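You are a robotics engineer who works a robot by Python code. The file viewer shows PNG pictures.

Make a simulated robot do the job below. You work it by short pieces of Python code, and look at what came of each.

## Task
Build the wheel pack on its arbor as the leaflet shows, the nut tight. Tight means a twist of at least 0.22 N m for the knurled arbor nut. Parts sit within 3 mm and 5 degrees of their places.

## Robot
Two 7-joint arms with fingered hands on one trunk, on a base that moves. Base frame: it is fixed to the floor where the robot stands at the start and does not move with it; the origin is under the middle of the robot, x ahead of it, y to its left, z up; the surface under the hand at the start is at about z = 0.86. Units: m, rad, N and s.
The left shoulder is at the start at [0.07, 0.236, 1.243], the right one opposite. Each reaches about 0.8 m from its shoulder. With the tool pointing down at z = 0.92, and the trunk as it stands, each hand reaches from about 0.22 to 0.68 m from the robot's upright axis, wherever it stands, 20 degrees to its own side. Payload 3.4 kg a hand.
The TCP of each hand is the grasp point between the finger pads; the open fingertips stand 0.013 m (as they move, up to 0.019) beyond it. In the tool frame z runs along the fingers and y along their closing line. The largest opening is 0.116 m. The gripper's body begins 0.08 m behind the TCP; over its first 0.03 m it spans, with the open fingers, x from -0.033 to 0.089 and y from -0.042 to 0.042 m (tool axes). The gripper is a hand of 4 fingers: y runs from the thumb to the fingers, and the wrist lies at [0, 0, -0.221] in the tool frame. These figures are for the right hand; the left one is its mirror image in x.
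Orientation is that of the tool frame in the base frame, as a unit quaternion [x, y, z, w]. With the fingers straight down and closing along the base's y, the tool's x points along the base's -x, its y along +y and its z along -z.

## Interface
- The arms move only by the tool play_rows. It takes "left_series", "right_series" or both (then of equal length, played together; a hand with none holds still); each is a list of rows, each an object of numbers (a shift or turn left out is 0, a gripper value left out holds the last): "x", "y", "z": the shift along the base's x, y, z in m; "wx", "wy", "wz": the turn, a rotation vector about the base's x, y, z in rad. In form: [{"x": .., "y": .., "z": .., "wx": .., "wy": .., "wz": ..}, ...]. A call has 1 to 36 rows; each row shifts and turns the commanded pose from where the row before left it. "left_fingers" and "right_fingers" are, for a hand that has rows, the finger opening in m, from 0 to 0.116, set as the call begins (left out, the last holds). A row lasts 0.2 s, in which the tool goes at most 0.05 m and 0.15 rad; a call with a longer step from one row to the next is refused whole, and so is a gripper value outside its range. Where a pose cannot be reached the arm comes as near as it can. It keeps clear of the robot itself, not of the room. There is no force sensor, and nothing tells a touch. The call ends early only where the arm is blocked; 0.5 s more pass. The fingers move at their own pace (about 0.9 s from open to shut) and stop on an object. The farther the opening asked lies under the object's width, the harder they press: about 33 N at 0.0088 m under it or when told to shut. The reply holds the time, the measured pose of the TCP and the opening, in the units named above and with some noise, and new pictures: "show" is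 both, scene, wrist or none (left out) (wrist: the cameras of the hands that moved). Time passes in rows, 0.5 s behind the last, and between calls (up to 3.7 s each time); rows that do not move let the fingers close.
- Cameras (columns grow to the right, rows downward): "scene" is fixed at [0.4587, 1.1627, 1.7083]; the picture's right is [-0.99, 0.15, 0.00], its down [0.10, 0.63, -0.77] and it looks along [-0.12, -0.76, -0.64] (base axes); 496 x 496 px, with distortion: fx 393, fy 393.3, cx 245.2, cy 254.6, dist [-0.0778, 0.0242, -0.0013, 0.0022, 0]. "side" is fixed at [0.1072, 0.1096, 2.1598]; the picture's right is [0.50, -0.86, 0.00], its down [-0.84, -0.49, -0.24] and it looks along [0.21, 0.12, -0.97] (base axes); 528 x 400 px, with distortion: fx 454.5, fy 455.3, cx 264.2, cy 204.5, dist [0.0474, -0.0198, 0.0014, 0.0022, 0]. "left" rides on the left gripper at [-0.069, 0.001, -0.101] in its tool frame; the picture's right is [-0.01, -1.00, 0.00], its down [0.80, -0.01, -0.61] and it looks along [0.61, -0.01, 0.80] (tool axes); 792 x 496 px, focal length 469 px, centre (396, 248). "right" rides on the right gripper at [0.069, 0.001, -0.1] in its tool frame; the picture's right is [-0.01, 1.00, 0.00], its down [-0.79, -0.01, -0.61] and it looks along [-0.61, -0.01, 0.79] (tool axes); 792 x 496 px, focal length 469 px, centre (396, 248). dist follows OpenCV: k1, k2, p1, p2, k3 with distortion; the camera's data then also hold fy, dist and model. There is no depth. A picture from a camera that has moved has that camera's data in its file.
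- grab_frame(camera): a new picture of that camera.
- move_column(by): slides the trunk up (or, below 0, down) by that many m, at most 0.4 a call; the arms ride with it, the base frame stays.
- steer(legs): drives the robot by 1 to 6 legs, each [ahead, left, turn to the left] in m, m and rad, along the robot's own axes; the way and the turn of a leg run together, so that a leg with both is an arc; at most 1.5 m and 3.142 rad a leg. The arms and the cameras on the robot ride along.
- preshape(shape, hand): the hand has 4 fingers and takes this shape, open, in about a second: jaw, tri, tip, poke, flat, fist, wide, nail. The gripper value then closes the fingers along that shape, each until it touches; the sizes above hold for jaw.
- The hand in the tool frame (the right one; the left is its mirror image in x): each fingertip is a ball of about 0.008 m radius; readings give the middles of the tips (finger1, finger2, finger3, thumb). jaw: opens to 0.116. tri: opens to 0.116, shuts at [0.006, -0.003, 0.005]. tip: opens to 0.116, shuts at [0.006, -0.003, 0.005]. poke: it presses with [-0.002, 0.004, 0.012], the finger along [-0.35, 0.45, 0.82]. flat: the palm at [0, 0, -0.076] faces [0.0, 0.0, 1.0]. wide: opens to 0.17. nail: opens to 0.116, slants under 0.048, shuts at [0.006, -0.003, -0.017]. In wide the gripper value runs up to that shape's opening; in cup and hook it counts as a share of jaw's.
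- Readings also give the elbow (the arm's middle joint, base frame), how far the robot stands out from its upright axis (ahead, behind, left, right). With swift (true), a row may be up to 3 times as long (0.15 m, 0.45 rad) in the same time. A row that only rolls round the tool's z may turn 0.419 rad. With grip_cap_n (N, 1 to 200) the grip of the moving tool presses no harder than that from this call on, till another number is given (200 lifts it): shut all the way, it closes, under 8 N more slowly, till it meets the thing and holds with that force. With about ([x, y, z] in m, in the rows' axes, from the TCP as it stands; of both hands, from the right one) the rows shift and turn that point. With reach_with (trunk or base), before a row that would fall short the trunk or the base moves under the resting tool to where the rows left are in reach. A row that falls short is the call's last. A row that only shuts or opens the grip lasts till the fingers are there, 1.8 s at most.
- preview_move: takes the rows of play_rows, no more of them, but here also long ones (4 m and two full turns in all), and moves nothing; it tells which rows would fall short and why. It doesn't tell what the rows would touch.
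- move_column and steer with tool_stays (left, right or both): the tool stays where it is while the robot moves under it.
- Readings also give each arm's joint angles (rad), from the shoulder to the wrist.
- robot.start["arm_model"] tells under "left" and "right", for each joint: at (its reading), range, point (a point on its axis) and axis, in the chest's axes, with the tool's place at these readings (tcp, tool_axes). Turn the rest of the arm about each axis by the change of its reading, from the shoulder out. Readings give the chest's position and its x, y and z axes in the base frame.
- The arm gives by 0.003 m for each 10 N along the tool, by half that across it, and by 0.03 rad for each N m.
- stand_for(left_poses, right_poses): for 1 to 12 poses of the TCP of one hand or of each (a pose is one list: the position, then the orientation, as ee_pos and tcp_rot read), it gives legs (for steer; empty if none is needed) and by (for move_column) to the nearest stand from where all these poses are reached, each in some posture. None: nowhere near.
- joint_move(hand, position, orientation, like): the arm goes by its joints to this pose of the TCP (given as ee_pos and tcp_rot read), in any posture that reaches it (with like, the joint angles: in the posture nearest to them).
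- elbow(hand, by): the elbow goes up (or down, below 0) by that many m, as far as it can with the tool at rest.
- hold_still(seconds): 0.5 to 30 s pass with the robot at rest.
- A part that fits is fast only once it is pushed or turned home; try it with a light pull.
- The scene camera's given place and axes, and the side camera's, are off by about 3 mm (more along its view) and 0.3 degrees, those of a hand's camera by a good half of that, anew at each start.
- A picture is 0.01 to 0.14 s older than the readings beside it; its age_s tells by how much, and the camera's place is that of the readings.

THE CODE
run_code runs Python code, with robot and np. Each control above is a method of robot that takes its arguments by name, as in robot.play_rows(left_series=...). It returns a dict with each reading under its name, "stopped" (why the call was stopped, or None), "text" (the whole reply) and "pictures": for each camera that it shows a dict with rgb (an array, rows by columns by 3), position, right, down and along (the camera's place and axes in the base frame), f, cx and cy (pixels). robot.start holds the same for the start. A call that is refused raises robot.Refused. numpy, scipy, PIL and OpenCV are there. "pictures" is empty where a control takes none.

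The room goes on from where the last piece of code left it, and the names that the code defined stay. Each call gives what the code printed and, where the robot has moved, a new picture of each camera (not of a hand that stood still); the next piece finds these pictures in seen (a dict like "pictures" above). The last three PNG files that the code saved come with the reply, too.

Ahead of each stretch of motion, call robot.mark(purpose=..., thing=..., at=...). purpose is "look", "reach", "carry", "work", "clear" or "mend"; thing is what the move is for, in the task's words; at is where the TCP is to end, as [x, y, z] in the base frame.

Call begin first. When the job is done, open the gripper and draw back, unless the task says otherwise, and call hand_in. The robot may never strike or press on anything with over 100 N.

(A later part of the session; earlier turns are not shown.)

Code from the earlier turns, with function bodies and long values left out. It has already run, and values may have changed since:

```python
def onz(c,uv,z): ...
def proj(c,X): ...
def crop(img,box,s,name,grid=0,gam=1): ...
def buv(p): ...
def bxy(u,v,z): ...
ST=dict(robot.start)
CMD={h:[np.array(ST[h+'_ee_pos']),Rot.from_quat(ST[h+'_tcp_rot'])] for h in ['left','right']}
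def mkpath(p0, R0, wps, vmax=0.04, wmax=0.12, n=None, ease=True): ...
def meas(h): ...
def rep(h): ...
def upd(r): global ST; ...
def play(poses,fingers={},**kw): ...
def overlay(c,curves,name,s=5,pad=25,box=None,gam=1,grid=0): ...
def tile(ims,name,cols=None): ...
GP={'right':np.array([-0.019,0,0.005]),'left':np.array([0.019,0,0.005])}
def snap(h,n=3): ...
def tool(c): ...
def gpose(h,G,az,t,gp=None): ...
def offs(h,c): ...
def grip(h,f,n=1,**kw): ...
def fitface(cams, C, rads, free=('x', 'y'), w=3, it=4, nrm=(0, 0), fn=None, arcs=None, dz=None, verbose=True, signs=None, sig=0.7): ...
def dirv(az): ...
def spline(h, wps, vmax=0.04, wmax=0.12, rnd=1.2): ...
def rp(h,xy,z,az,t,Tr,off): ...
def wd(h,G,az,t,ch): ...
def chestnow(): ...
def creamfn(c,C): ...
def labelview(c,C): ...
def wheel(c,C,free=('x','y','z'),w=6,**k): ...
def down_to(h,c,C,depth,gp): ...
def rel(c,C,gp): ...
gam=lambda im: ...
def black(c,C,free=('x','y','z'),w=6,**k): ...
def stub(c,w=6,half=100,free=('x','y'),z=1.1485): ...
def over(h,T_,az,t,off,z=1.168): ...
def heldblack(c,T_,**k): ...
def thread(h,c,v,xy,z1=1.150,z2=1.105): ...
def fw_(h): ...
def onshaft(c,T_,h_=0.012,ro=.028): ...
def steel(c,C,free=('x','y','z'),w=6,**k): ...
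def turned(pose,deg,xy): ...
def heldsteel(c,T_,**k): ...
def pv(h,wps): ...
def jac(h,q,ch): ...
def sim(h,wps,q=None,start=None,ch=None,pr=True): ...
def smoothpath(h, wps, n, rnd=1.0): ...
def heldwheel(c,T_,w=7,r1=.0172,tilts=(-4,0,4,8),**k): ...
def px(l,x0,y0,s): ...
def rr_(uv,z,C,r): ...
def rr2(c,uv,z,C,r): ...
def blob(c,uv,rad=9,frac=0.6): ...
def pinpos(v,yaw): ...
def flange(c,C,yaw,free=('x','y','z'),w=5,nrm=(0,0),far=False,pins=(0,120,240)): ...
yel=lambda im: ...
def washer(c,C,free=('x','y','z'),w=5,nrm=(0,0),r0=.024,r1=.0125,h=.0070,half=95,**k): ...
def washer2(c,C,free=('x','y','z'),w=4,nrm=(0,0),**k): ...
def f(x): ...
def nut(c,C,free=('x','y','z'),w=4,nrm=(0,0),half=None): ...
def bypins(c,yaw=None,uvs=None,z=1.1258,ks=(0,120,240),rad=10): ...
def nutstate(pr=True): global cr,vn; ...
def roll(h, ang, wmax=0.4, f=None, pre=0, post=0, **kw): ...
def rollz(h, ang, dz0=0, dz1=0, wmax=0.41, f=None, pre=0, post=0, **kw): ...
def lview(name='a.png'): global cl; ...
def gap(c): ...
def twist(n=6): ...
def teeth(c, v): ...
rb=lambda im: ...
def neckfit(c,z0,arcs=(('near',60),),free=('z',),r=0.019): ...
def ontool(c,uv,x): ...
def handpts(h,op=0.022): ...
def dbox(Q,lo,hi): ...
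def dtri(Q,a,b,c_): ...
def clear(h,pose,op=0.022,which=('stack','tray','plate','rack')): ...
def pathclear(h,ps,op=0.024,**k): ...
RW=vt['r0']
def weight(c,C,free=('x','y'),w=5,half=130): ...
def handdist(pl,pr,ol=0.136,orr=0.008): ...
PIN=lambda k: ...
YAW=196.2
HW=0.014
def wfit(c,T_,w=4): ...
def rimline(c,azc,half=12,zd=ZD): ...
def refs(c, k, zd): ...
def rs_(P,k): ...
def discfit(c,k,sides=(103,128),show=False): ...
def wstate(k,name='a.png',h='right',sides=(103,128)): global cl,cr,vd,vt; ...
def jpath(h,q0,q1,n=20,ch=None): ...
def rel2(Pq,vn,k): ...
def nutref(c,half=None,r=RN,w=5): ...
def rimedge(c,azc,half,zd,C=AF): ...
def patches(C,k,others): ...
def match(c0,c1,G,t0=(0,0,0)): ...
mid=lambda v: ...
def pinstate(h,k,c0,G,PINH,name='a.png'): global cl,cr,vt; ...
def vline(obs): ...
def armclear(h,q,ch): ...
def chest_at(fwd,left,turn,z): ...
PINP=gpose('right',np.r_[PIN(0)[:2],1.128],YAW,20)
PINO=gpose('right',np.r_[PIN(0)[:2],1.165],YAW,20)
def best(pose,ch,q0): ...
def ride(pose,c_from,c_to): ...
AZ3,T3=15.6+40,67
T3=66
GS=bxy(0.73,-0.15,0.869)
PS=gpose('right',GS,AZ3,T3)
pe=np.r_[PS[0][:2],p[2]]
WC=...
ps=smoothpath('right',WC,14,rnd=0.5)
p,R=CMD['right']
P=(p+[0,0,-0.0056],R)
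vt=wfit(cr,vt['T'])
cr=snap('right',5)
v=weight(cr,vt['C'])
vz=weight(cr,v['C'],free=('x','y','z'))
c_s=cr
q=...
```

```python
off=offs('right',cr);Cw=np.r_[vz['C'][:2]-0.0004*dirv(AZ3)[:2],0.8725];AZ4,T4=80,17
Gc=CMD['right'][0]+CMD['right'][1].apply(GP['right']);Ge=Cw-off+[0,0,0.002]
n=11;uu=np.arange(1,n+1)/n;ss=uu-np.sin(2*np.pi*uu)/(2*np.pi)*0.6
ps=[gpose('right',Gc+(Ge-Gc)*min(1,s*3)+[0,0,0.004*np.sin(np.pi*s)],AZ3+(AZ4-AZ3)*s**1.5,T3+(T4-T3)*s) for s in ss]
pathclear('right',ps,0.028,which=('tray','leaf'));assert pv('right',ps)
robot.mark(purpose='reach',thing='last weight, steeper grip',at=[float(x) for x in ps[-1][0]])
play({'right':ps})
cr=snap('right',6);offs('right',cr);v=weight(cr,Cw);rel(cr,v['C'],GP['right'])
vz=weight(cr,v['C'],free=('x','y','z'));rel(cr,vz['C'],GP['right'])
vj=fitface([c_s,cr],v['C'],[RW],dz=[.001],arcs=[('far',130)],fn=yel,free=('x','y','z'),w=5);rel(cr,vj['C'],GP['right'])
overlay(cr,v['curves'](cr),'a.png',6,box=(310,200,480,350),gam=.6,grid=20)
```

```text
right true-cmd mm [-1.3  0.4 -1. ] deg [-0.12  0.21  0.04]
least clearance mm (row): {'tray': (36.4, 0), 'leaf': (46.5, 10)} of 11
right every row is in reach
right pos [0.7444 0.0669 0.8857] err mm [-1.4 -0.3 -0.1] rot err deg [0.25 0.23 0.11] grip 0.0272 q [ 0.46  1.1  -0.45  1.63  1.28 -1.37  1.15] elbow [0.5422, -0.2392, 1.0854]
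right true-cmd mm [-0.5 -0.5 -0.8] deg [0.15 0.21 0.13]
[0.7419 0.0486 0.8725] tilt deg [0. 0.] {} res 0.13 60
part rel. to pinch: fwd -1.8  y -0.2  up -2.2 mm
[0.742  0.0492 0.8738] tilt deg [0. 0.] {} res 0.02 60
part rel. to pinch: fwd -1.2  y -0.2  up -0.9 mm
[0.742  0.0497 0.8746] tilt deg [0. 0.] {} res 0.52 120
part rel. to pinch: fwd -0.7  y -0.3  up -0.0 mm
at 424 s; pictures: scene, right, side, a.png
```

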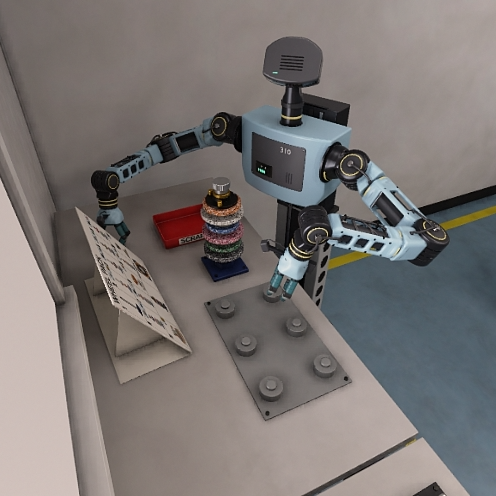

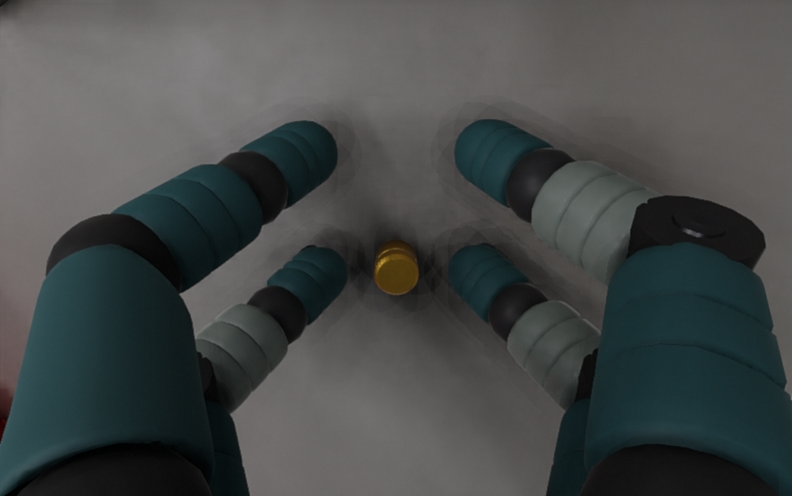

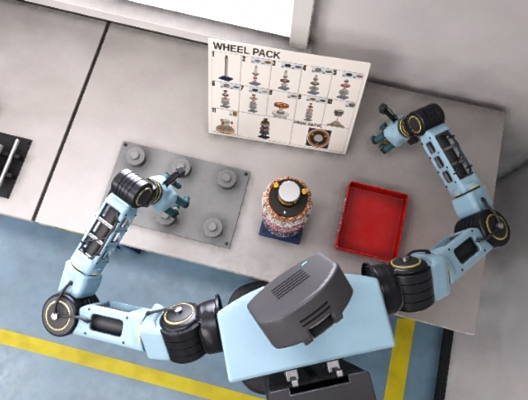

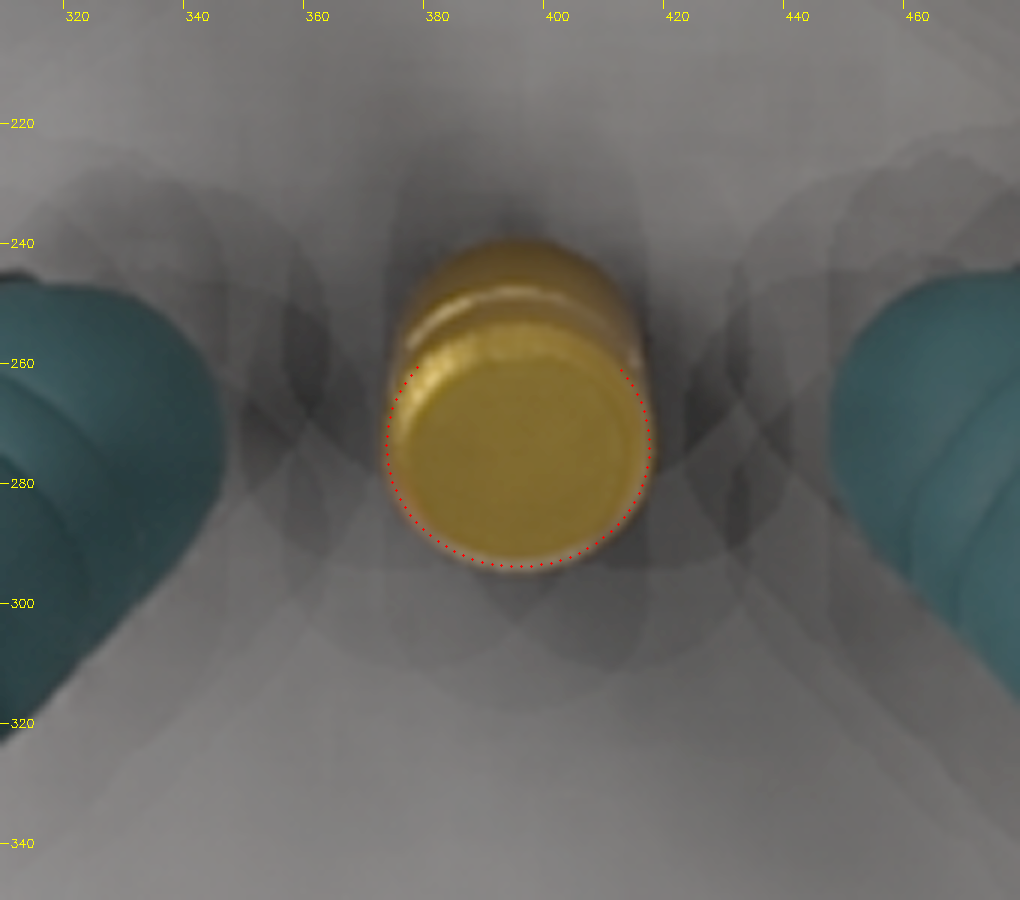

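```python
v=weight(cr,np.r_[vz['C'][:2],0.874]);P=down_to('right',cr,v['C'],0.0048,GP['right'])
robot.mark(purpose='reach',thing='last weight, steeper grip',at=[float(x) for x in P[0]])
play({'right':mkpath(*CMD['right'],[P],n=3)},{'right':0.022})
cr=snap('right',6);offs('right',cr);v=weight(cr,v['C']);rel(cr,v['C'],GP['right'])
vz=weight(cr,v['C'],free=('x','y','z'));rel(cr,vz['C'],GP['right']);print(np.array(ST['right_fingertips']))
overlay(cr,v['curves'](cr),'a.png',6,box=(310,200,480,350),gam=.6,grid=20)
```

```text
[0.742  0.0493 0.874 ] tilt deg [0. 0.] {} res 0.02 60
right pos [0.744  0.0655 0.881 ] err mm [-1.4 -0.7  0.7] rot err deg [0.23 0.07 0.09] grip 0.0212 q [ 0.45  1.1  -0.45  1.63  1.27 -1.36  1.15] elbow [0.542, -0.2406, 1.0857]
right true-cmd mm [-1.7  0.4  0.6] deg [0.12 0.12 0.02]
[0.7414 0.0504 0.874 ] tilt deg [0. 0.] {} res 0.01 60
part rel. to pinch: fwd 0.3  y 0.5  up 3.4 mm
[0.7413 0.0503 0.8738] tilt deg [0. 0.] {} res 0.02 60
part rel. to pinch: fwd 0.2  y 0.5  up 3.2 mm
[[ 0.0181  0.0184  0.005 ]
 [-0.019   0.0178  0.0044]
 [-0.019  -0.018   0.0046]
 [ 0.0176 -0.019   0.0042]]
at 425 s; pictures: scene, right, side, a.png
```

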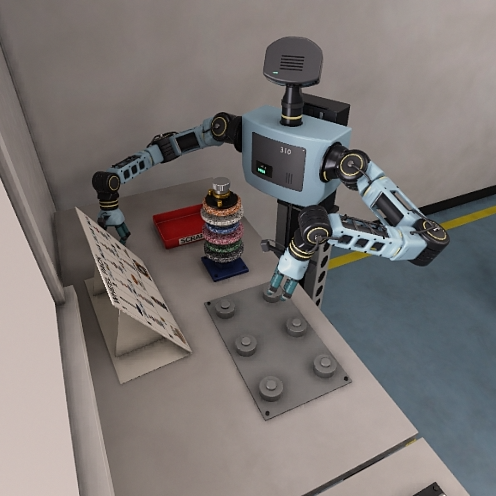

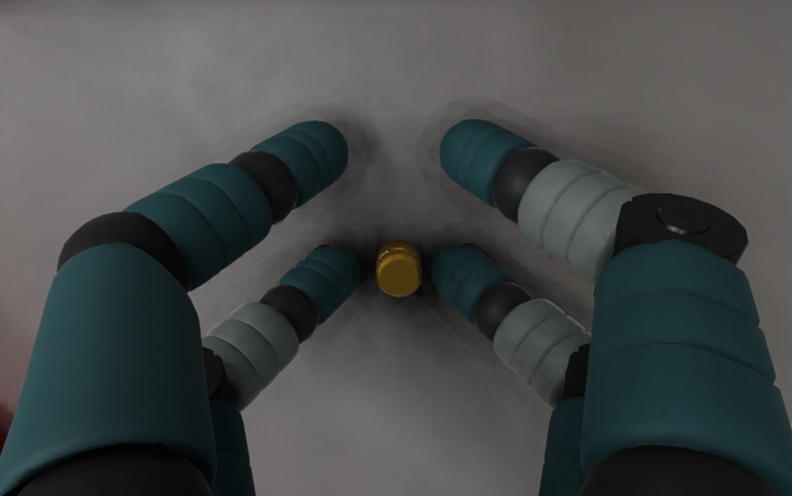

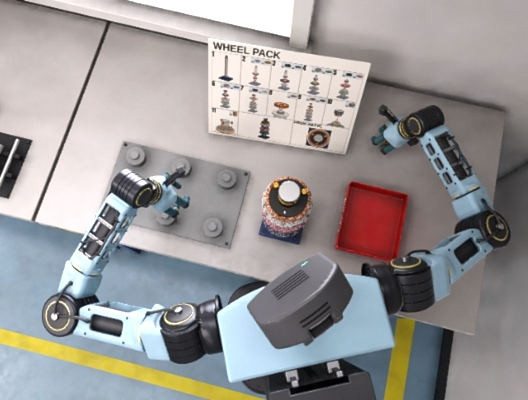

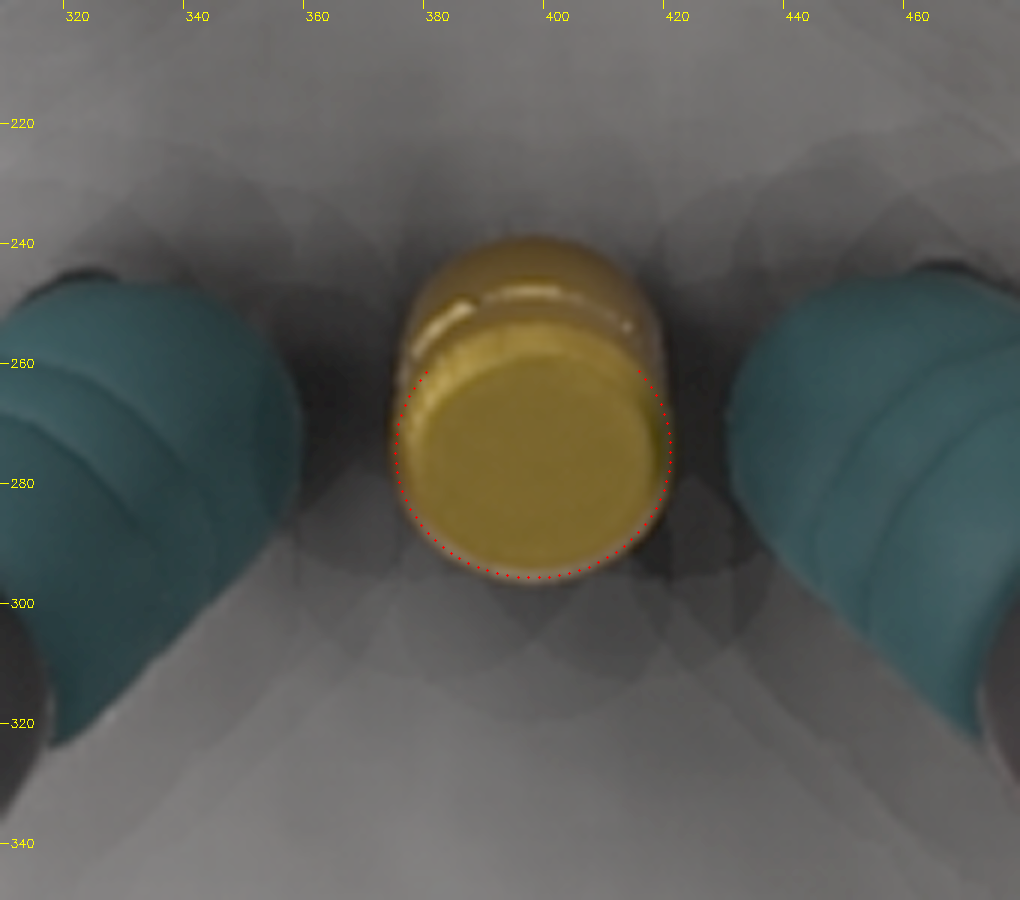

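```python
P=down_to('right',cr,v['C'],0.0049,GP['right'])
play({'right':[P]})
cr=snap('right',6);offs('right',cr);v=weight(cr,v['C']);rel(cr,v['C'],GP['right']);vz=weight(cr,v['C'],free=('x','y','z'));rel(cr,vz['C'],GP['right'])
p_,R_=tool(cr);d=vz['C']-(p_+R_.apply(GP['right']))
if 0.0038<d[2]<0.0058 and np.linalg.norm(d[:2])<0.0009:
    grip('right',0.003,n=3,grip_cap_n=14)
    cr=snap('right',5);vt=wfit(cr,vz['T']);overlay(cr,vt['curves'](cr),'a.png',6,box=(310,200,480,350),gam=.6,grid=20)
else: print('not closed',d)
```

```text
right pos [0.7443 0.0655 0.8808] err mm [-1.7 -0.9  2. ] rot err deg [-0.01  0.18  0.02] grip 0.0217 q [ 0.45  1.1  -0.45  1.62  1.27 -1.36  1.15] elbow [0.5417, -0.2352, 1.0848]
right true-cmd mm [-2.4 -1.2  1. ] deg [0.01 0.22 0.02]
[0.7413 0.0494 0.874 ] tilt deg [0. 0.] {} res 0.01 60
part rel. to pinch: fwd 0.8  y 0.5  up 4.5 mm
[0.7413 0.0493 0.8739] tilt deg [0. 0.] {} res 0.03 60
part rel. to pinch: fwd 0.7  y 0.5  up 4.3 mm
right pos [0.7432 0.0656 0.8807] err mm [-2.8 -0.8  1.9] rot err deg [-0.09  0.09  0.08] grip 0.0018 q [ 0.46  1.09 -0.46  1.62  1.27 -1.37  1.15] elbow [0.5414, -0.2378, 1.0837]
[[ 0.0191  0.0098  0.0044]
 [-0.0193  0.0135  0.0058]
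 [-0.0188 -0.0117  0.0063]
 [ 0.018  -0.009   0.0048]]
weight top [0.7418 0.0509 0.8744] bottom [0.7417 0.0507 0.8604] bottom vs top: fwd -0.18, y -0.08 mm T [-16.65   0.2    1.17] res 0.01 0.01
at 427 s; pictures: scene, right, side, a.png
```

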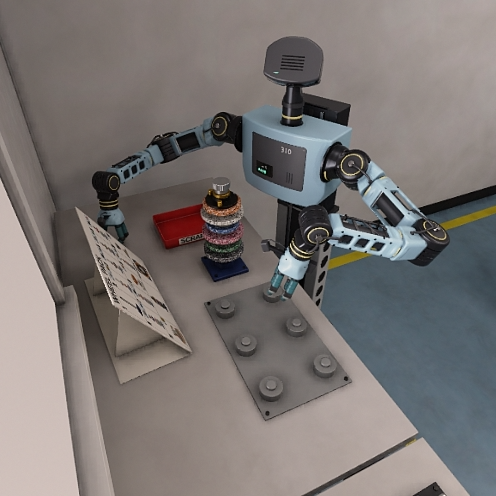

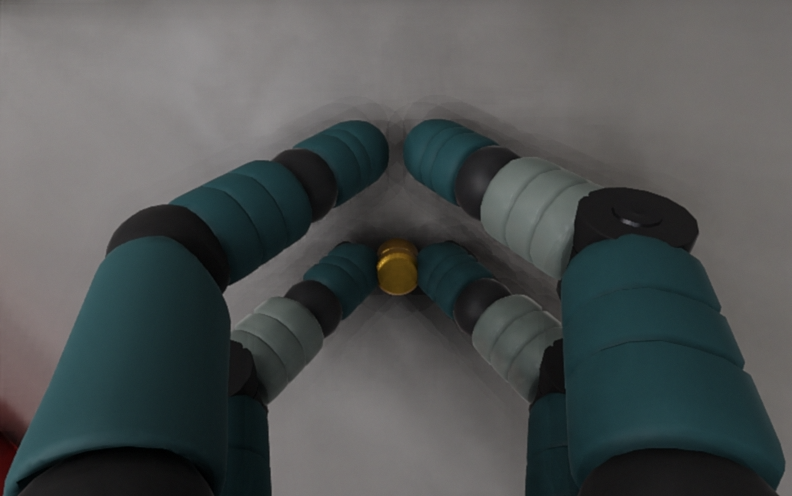

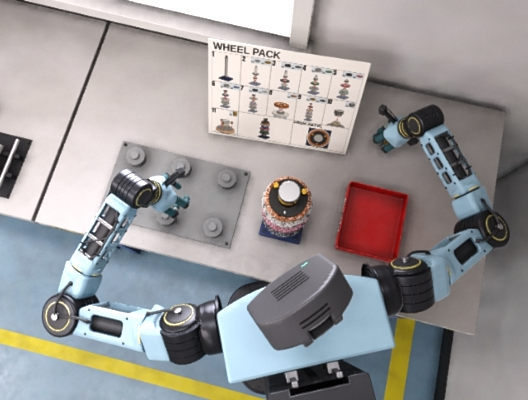

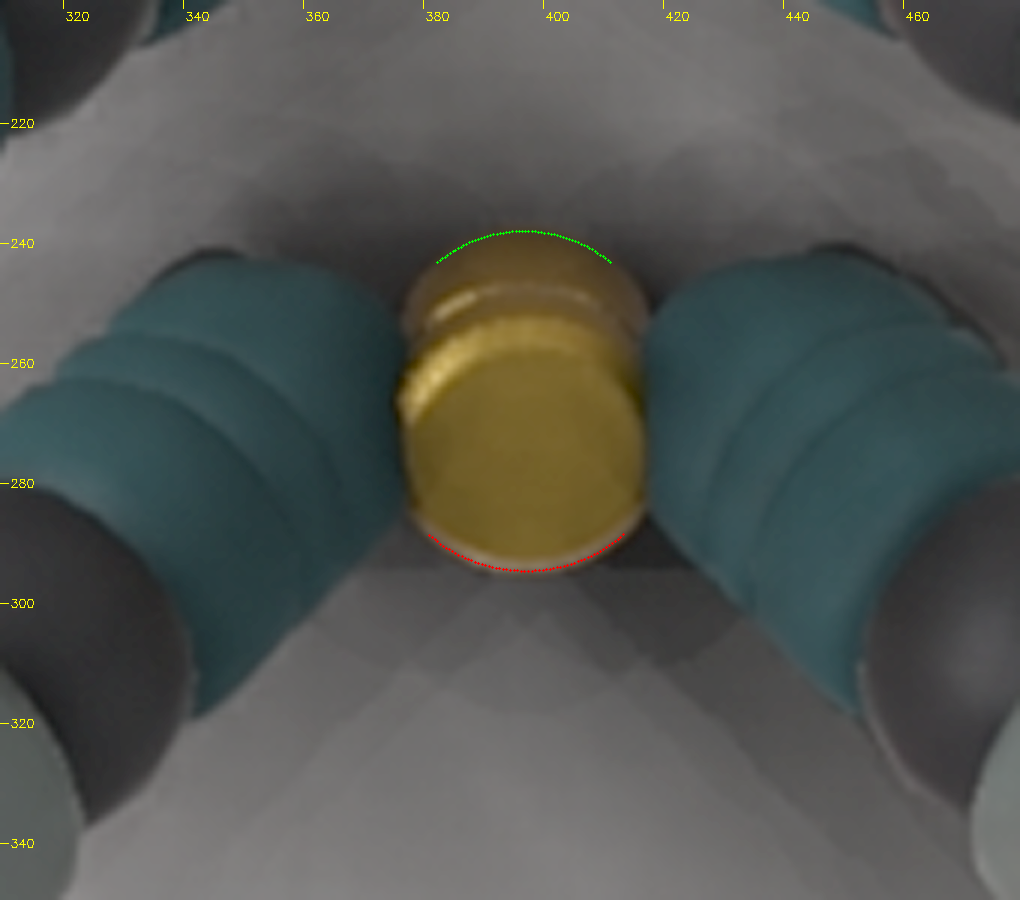

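```python
p,R=CMD['right'];play({'right':[(p+[0,0,0.001],R)]*2},{'right':0.0},grip_cap_n=14);print(np.array(ST['right_fingertips']))
cr=snap('right',5);offs('right',cr);vt=wfit(cr,vt['T']);overlay(cr,vt['curves'](cr),'a.png',6,box=(310,200,480,350),gam=.6,grid=20)
```

```text
right pos [0.7459 0.067  0.8811] err mm [-0.1  0.6  1.3] rot err deg [-0.07  0.25  0.11] grip 0.0024 q [ 0.46  1.09 -0.45  1.62  1.27 -1.37  1.15] elbow [0.5414, -0.2378, 1.0837]
[[ 0.0184  0.005   0.0031]
 [-0.0184  0.013   0.0045]
 [-0.0197 -0.0119  0.0052]
 [ 0.0179 -0.0043  0.0031]]
right true-cmd mm [-1.8  0.5  0. ] deg [-0.04  0.13  0.15]
weight top [0.7416 0.051  0.8739] bottom [0.7415 0.0509 0.8599] bottom vs top: fwd -0.06, y -0.02 mm T [-17.12   0.2    1.03] res 0.01 0.22
at 428 s; pictures: scene, side, a.png
```

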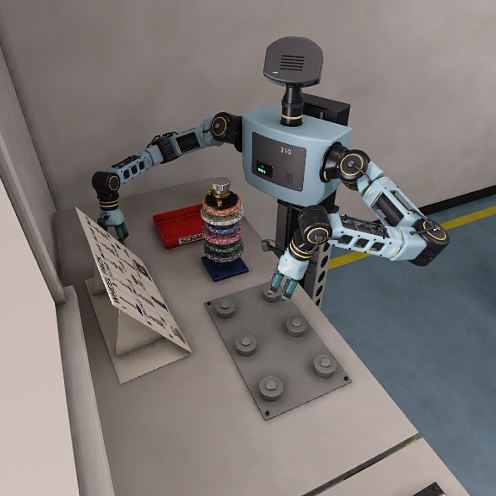

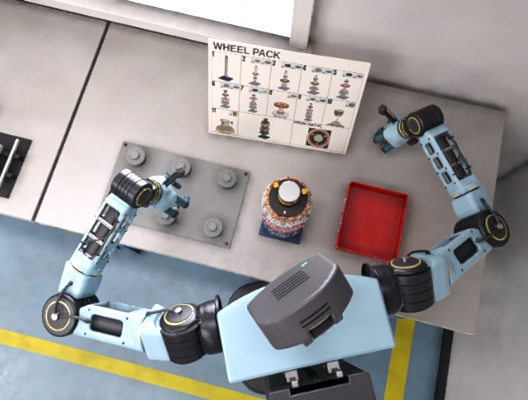

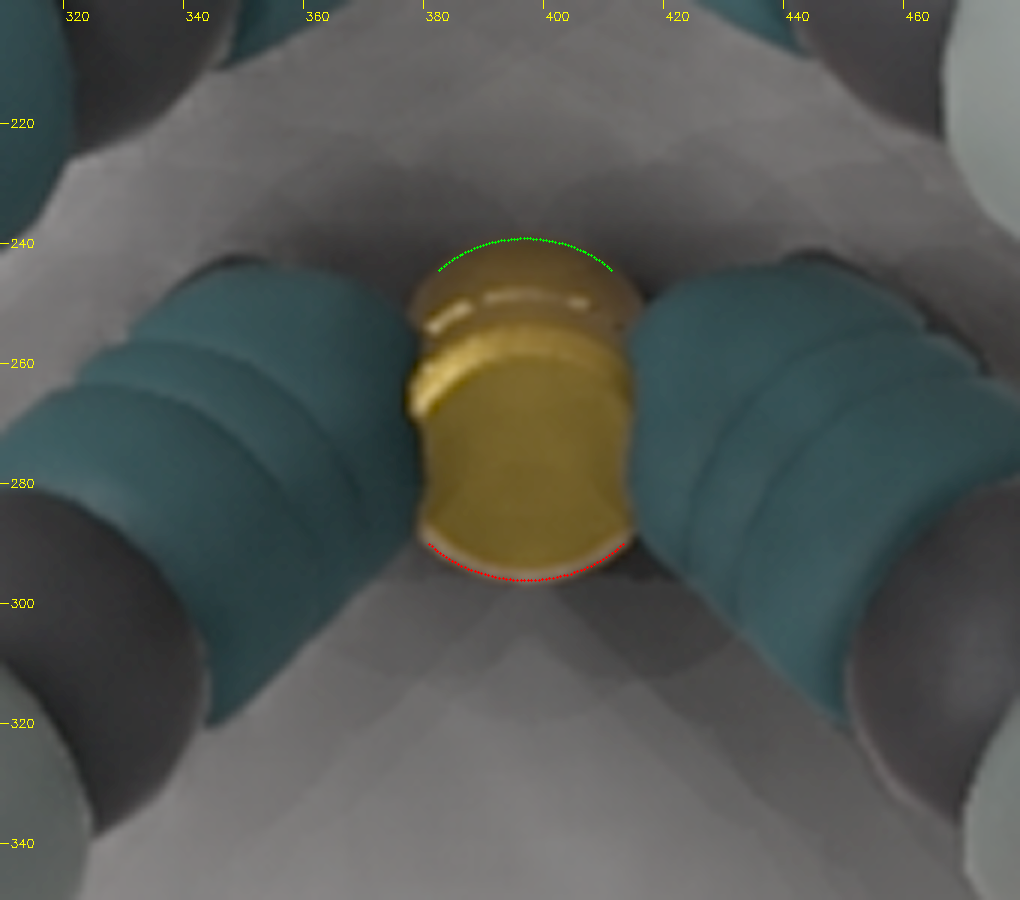

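```python
p,R=CMD['right']
robot.mark(purpose='carry',thing='last weight to the front pin',at=[0.326,0.184,1.172])
play({'right':[(p+[0,0,z],R) for z in (0.003,0.009,0.018)]})
cr=snap('right',4);vt=wfit(cr,vt['T']);print(np.array(ST['right_fingertips']))
if vt['C'][2]>0.885 and abs(vt['T'][0]+0.017)<0.002:
    r=upd(robot.move_column(by=0.19));print(r['stopped'],r['chest position'],r['t'])
    for h in ('left','right'):
        CMD[h]=[meas(h)[0],CMD[h][1]];rep(h)
    cr=snap('right',4);vt=wfit(cr,vt['T'])
overlay(cr,vt['curves'](cr),'a.png',6,box=(310,200,480,350),gam=.6,grid=20)
off=offs('right',cr)
WP=[rp('right',bxy(.60,-.11,0),1.16,115,T4,vt['T'],off),rp('right',bxy(.45,-.02,0),1.205,165,T4,vt['T'],off),rp('right',bxy(.375,.06,0),1.195,YAW-3,T4,vt['T'],off),rp('right',PIN(0)+0.002*dirv(YAW),1.164,YAW,T4,vt['T'],off)]
q,_=sim('right',WP);print(armclear('right',q,chestnow()));ps=spline('right',WP,0.03,0.11,1.0);pathclear('right',ps,0.010,which=('stack','side','leaf'));print([float(clear('right',p,0.01,which=('side',))['nut']) for p in ps[-8:]])
print('hands',min(handdist(CMD['left'],p,0.024,0.01) for p in ps));pv('right',ps)
```

```text
right pos [0.744  0.0676 0.8973] err mm [-2.   1.2 -0.5] rot err deg [ 0.23  0.09 -0.07] grip 0.0026 q [ 0.48  1.11 -0.44  1.64  1.29 -1.4   1.16] elbow [0.545, -0.24, 1.091]
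weight top [0.7417 0.051  0.8915] bottom [0.7417 0.0509 0.8775] bottom vs top: fwd -0.06, y 0.08 mm T [-17.04   0.13   1.05] res 0.01 0.01
[[ 0.0184  0.005   0.0031]
 [-0.0184  0.013   0.0045]
 [-0.0197 -0.0119  0.0052]
 [ 0.0179 -0.0043  0.0031]]
None [0.113, 0.0141, 1.3835] 431.8
left pos [0.2639 0.4649 1.1889] err mm [0. 0. 0.] rot err deg [0. 0. 0.] grip 0.0236 q [ 0.72  1.18 -0.57  2.16  1.53 -1.59  1.23] elbow [-0.0904, 0.4847, 1.3126]
right pos [0.7465 0.0659 1.0857] err mm [0. 0. 0.] rot err deg [0.16 0.15 0.1 ] grip 0.0026 q [ 0.48  1.12 -0.44  1.64  1.3  -1.4   1.16] elbow [0.5451, -0.2403, 1.2807]
weight top [0.7426 0.0507 1.0808] bottom [0.7425 0.0503 1.0668] bottom vs top: fwd -0.43, y -0.05 mm T [-16.99   0.14   1.07] res 0.05 0.02
right true-cmd mm [-1.2  0.5  1.1] deg [0.21 0.13 0.12]
[0.602 0.069 1.165] [ 0.4   1.33 -0.33  2.12  1.6  -1.52  0.94] err 0.0001 elbow [ 0.54 -0.28  1.32]
[0.425 0.105 1.21 ] [ 0.79  0.86 -0.61  2.39  1.68 -1.93  0.79] err 0.0001 elbow [ 0.57 -0.16  1.26]
[0.331 0.154 1.2  ] [ 0.96  0.43 -0.94  2.27  1.59 -2.    0.66] err 0.0001 elbow [ 0.55 -0.04  1.25]
[0.326 0.183 1.169] [ 0.95  0.37 -1.04  2.15  1.48 -1.95  0.53] err 0.0002 elbow [ 0.54 -0.02  1.24]
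{'leaf': 278, 'stack': 129, 'tray': 273, 'table': 315}
least clearance mm (row): {'stack': (3.7, 19), 'nut': (3.7, 19), 'leaf': (89.7, 0)} of 21
[59.1, 47.8, 38.5, 22.5, 14.5, 8.1, 3.7, 6.0]
hands 0.1838690596624925
right every row is in reach
at 432 s; pictures: scene, right, left, side, a.png
```

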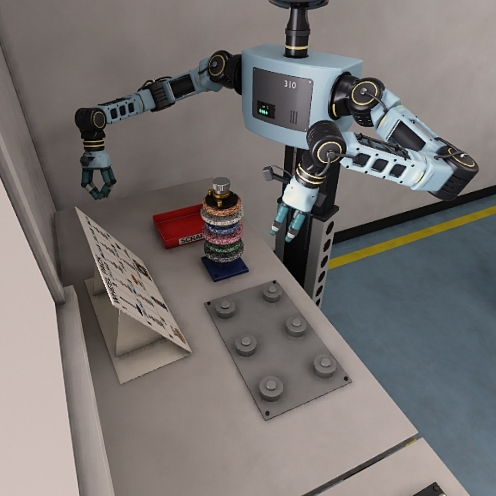

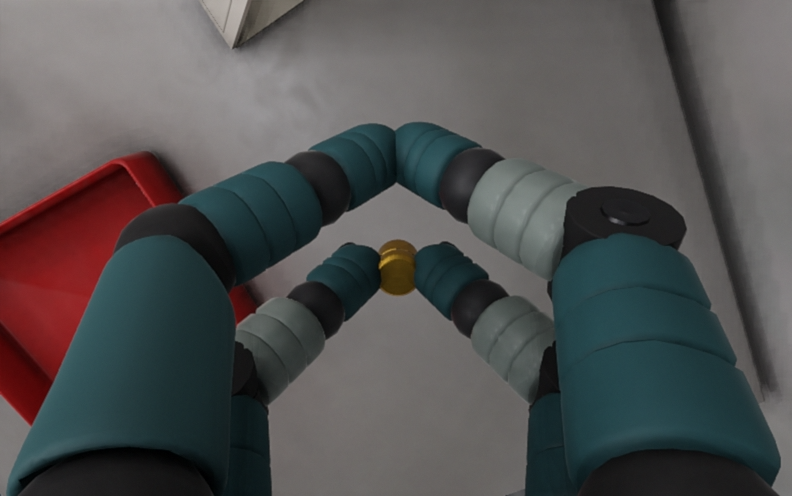

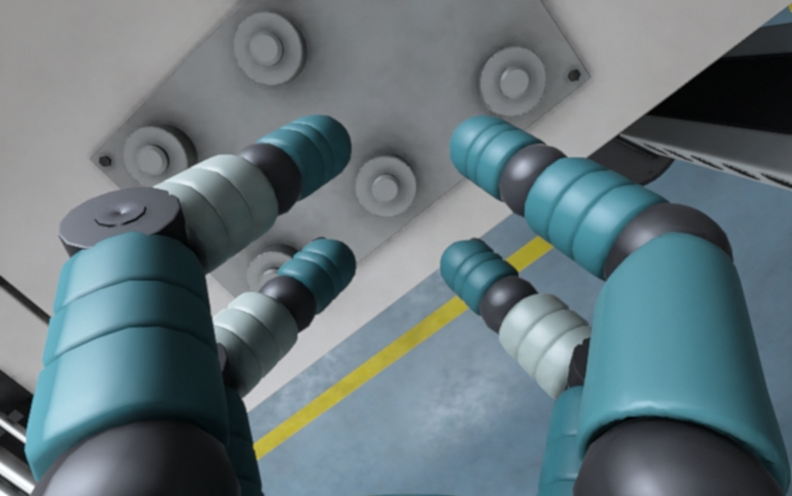

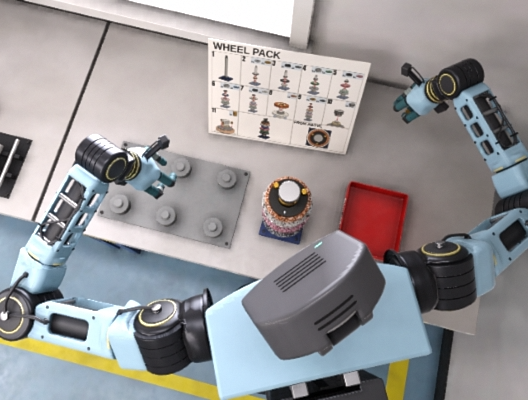

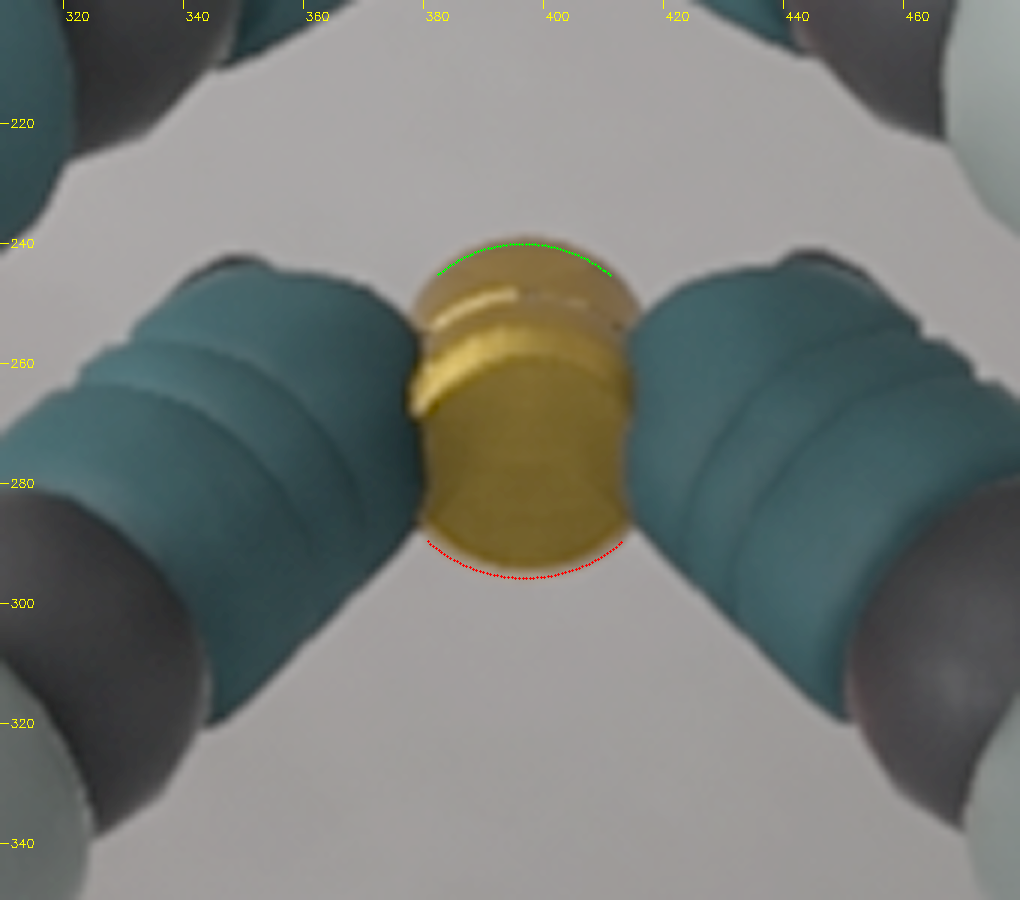

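```python
WP=[rp('right',bxy(.60,-.11,0),1.16,115,T4,vt['T'],off),rp('right',bxy(.45,-.02,0),1.205,165,T4,vt['T'],off),rp('right',bxy(.366,.068,0),1.203,YAW-2,T4,vt['T'],off),rp('right',PIN(0)+0.008*dirv(YAW),1.186,YAW,T4,vt['T'],off),rp('right',PIN(0)+0.002*dirv(YAW),1.164,YAW,T4,vt['T'],off)]
ps=spline('right',WP[:4],0.03,0.11,1.0)[:-1];ps+=mkpath(*ps[-1],WP[3:],0.012,0.05,n=4)
print([float(clear('right',(p[0]+off,p[1]),0.01,which=('side',))['nut']) for p in ps[-10:]],len(ps));assert pv('right',ps)
robot.mark(purpose='carry',thing='last weight to the front pin',at=[float(x) for x in WP[-1][0]])
play({'right':ps});print(np.array(ST['right_fingertips']))
cr=snap('right',6);offs('right',cr);vt=wfit(cr,vt['T']);c_h5=cr
print(proj(cr,PIN(0)))
overlay(cr,vt['curves'](cr)+[PIN(0)[None]],'a.png',6,box=(310,150,480,350),gam=.5,grid=20)
```

```text
[50.8, 42.9, 27.8, 21.8, 22.1, 17.1, 15.4, 10.9, 8.1, 7.1] 24
right every row is in reach
right pos [0.3244 0.1871 1.1705] err mm [-1.2  4.2  1.6] rot err deg [-0.34 -0.2   0.02] grip 0.0026 q [ 1.24  0.48 -1.28  2.16  1.66 -1.69  0.55] elbow [0.5689, -0.0259, 1.3067]
[[ 0.0184  0.005   0.0031]
 [-0.0184  0.013   0.0045]
 [-0.0197 -0.0119  0.0052]
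 [ 0.0179 -0.0043  0.0031]]
right true-cmd mm [-0.8  1.9  0.7] deg [-0.31 -0.16  0.  ]
weight top [0.3399 0.1897 1.1636] bottom [0.3399 0.1894 1.1496] bottom vs top: fwd 0.01, y -0.20 mm T [-16.88   0.57   1.1 ] res 0.03 0.02
[394.2007 236.5018]
at 437 s; pictures: scene, right, side, a.png
```

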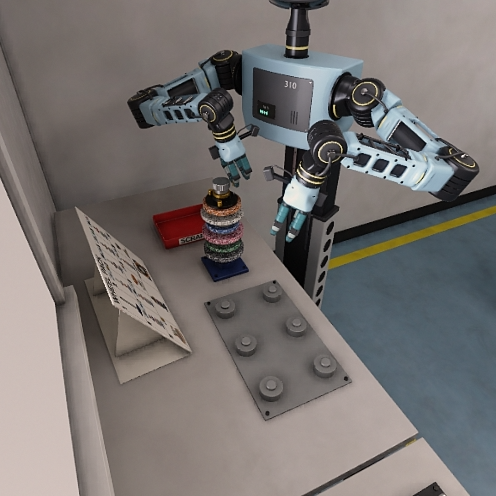

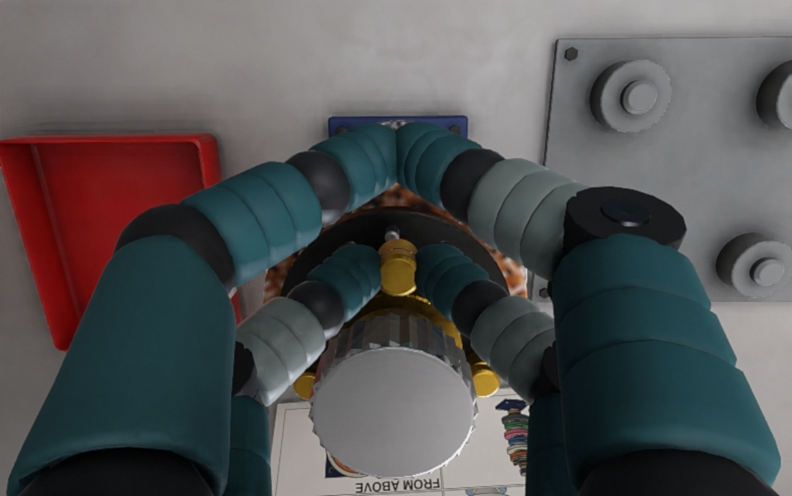

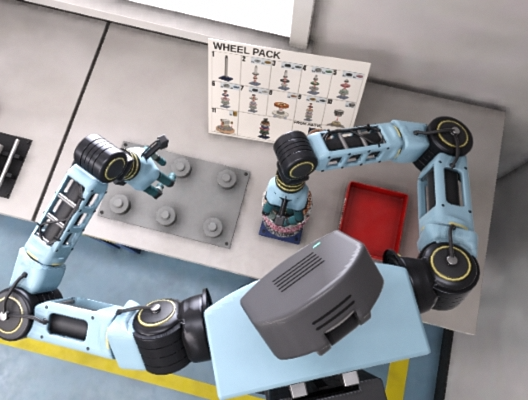

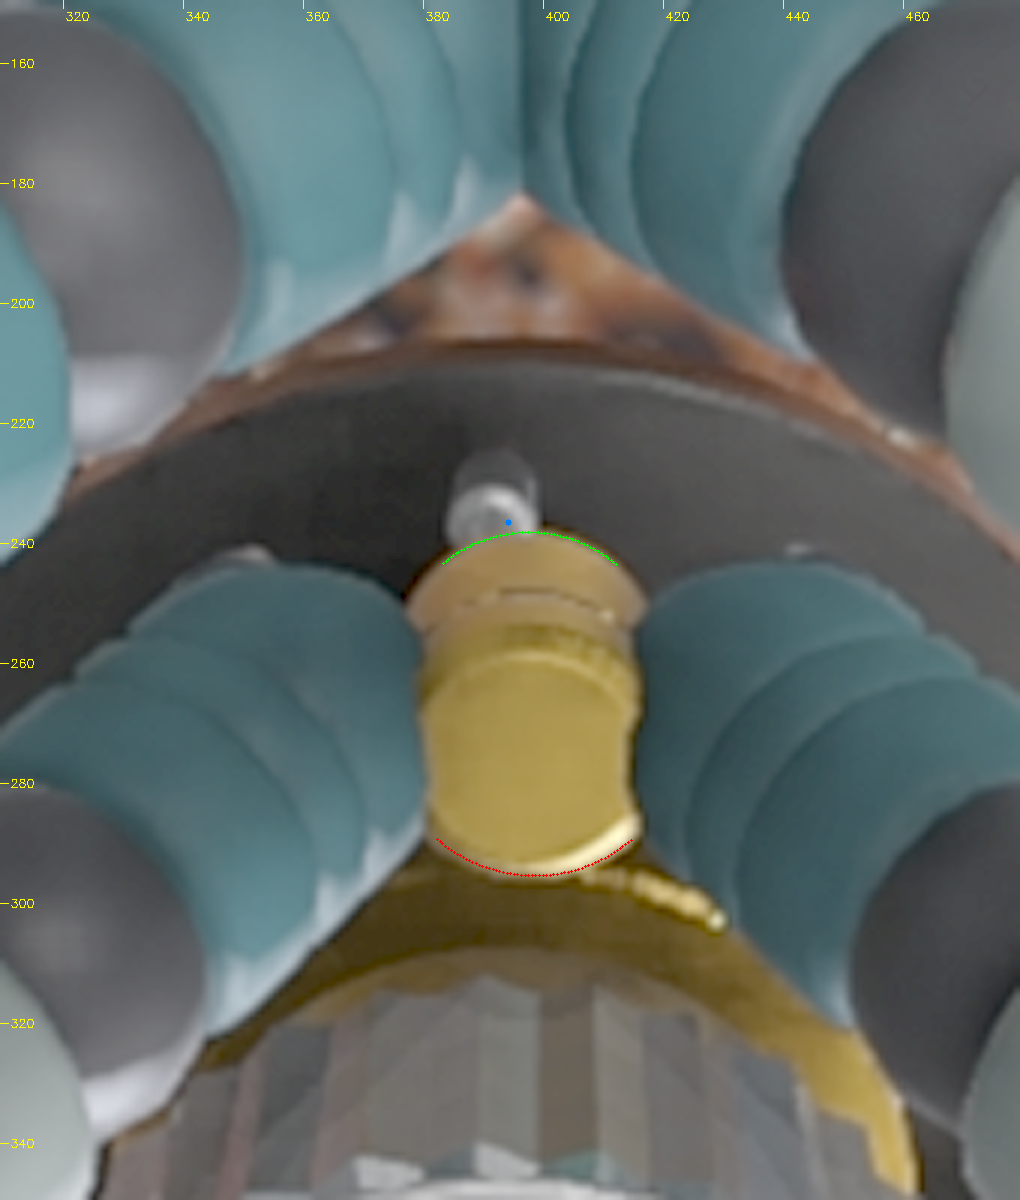

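```python
PINH=onz(cr,(391.3,237.2),1.126);print('PINH',PINH,'vs model',(PINH-PIN(0))*1e3)
d=mid(vt)-PINH;print('radial %.2f side %.2f up %.2f'%(d@dirv(YAW)*1e3,d@dirv(YAW+90)*1e3,d[2]*1e3))
Cs=np.r_[PINH[:2]-0.0388*dirv(YAW)[:2],0]
def rg(C,r,z,n=60):return np.array([np.r_[C[:2],z]+r*dirv(a) for a in np.linspace(0,360,n)])
cv_=[rg(PINH,.00275,1.126,24),rg(PINH,.00275,1.1187,24),rg(Cs,.0465,1.1187,120),rg(Cs,.0253,1.173,90)]+[rg(Cs+0.0388*dirv(YAW+k),RW,1.1187+HW-0.001,30) for k in (120,240)]
overlay(cr,cv_,'a.png',5,box=(250,190,545,490),gam=.55,grid=20)
tile([crop(cr,(280,350,340,420),10,None,grid=10,gam=.6),crop(cr,(455,345,515,415),10,None,grid=10,gam=.6),crop(cr,(372,212,412,258),15,None,grid=5,gam=.5)],'b.png')
```

```text
PINH [0.342  0.1875 1.126 ] vs model [ 0.4647 -0.9369  0.2   ]
radial 1.48 side -2.50 up 23.59
at 437 s; pictures: a.png, b.png
```

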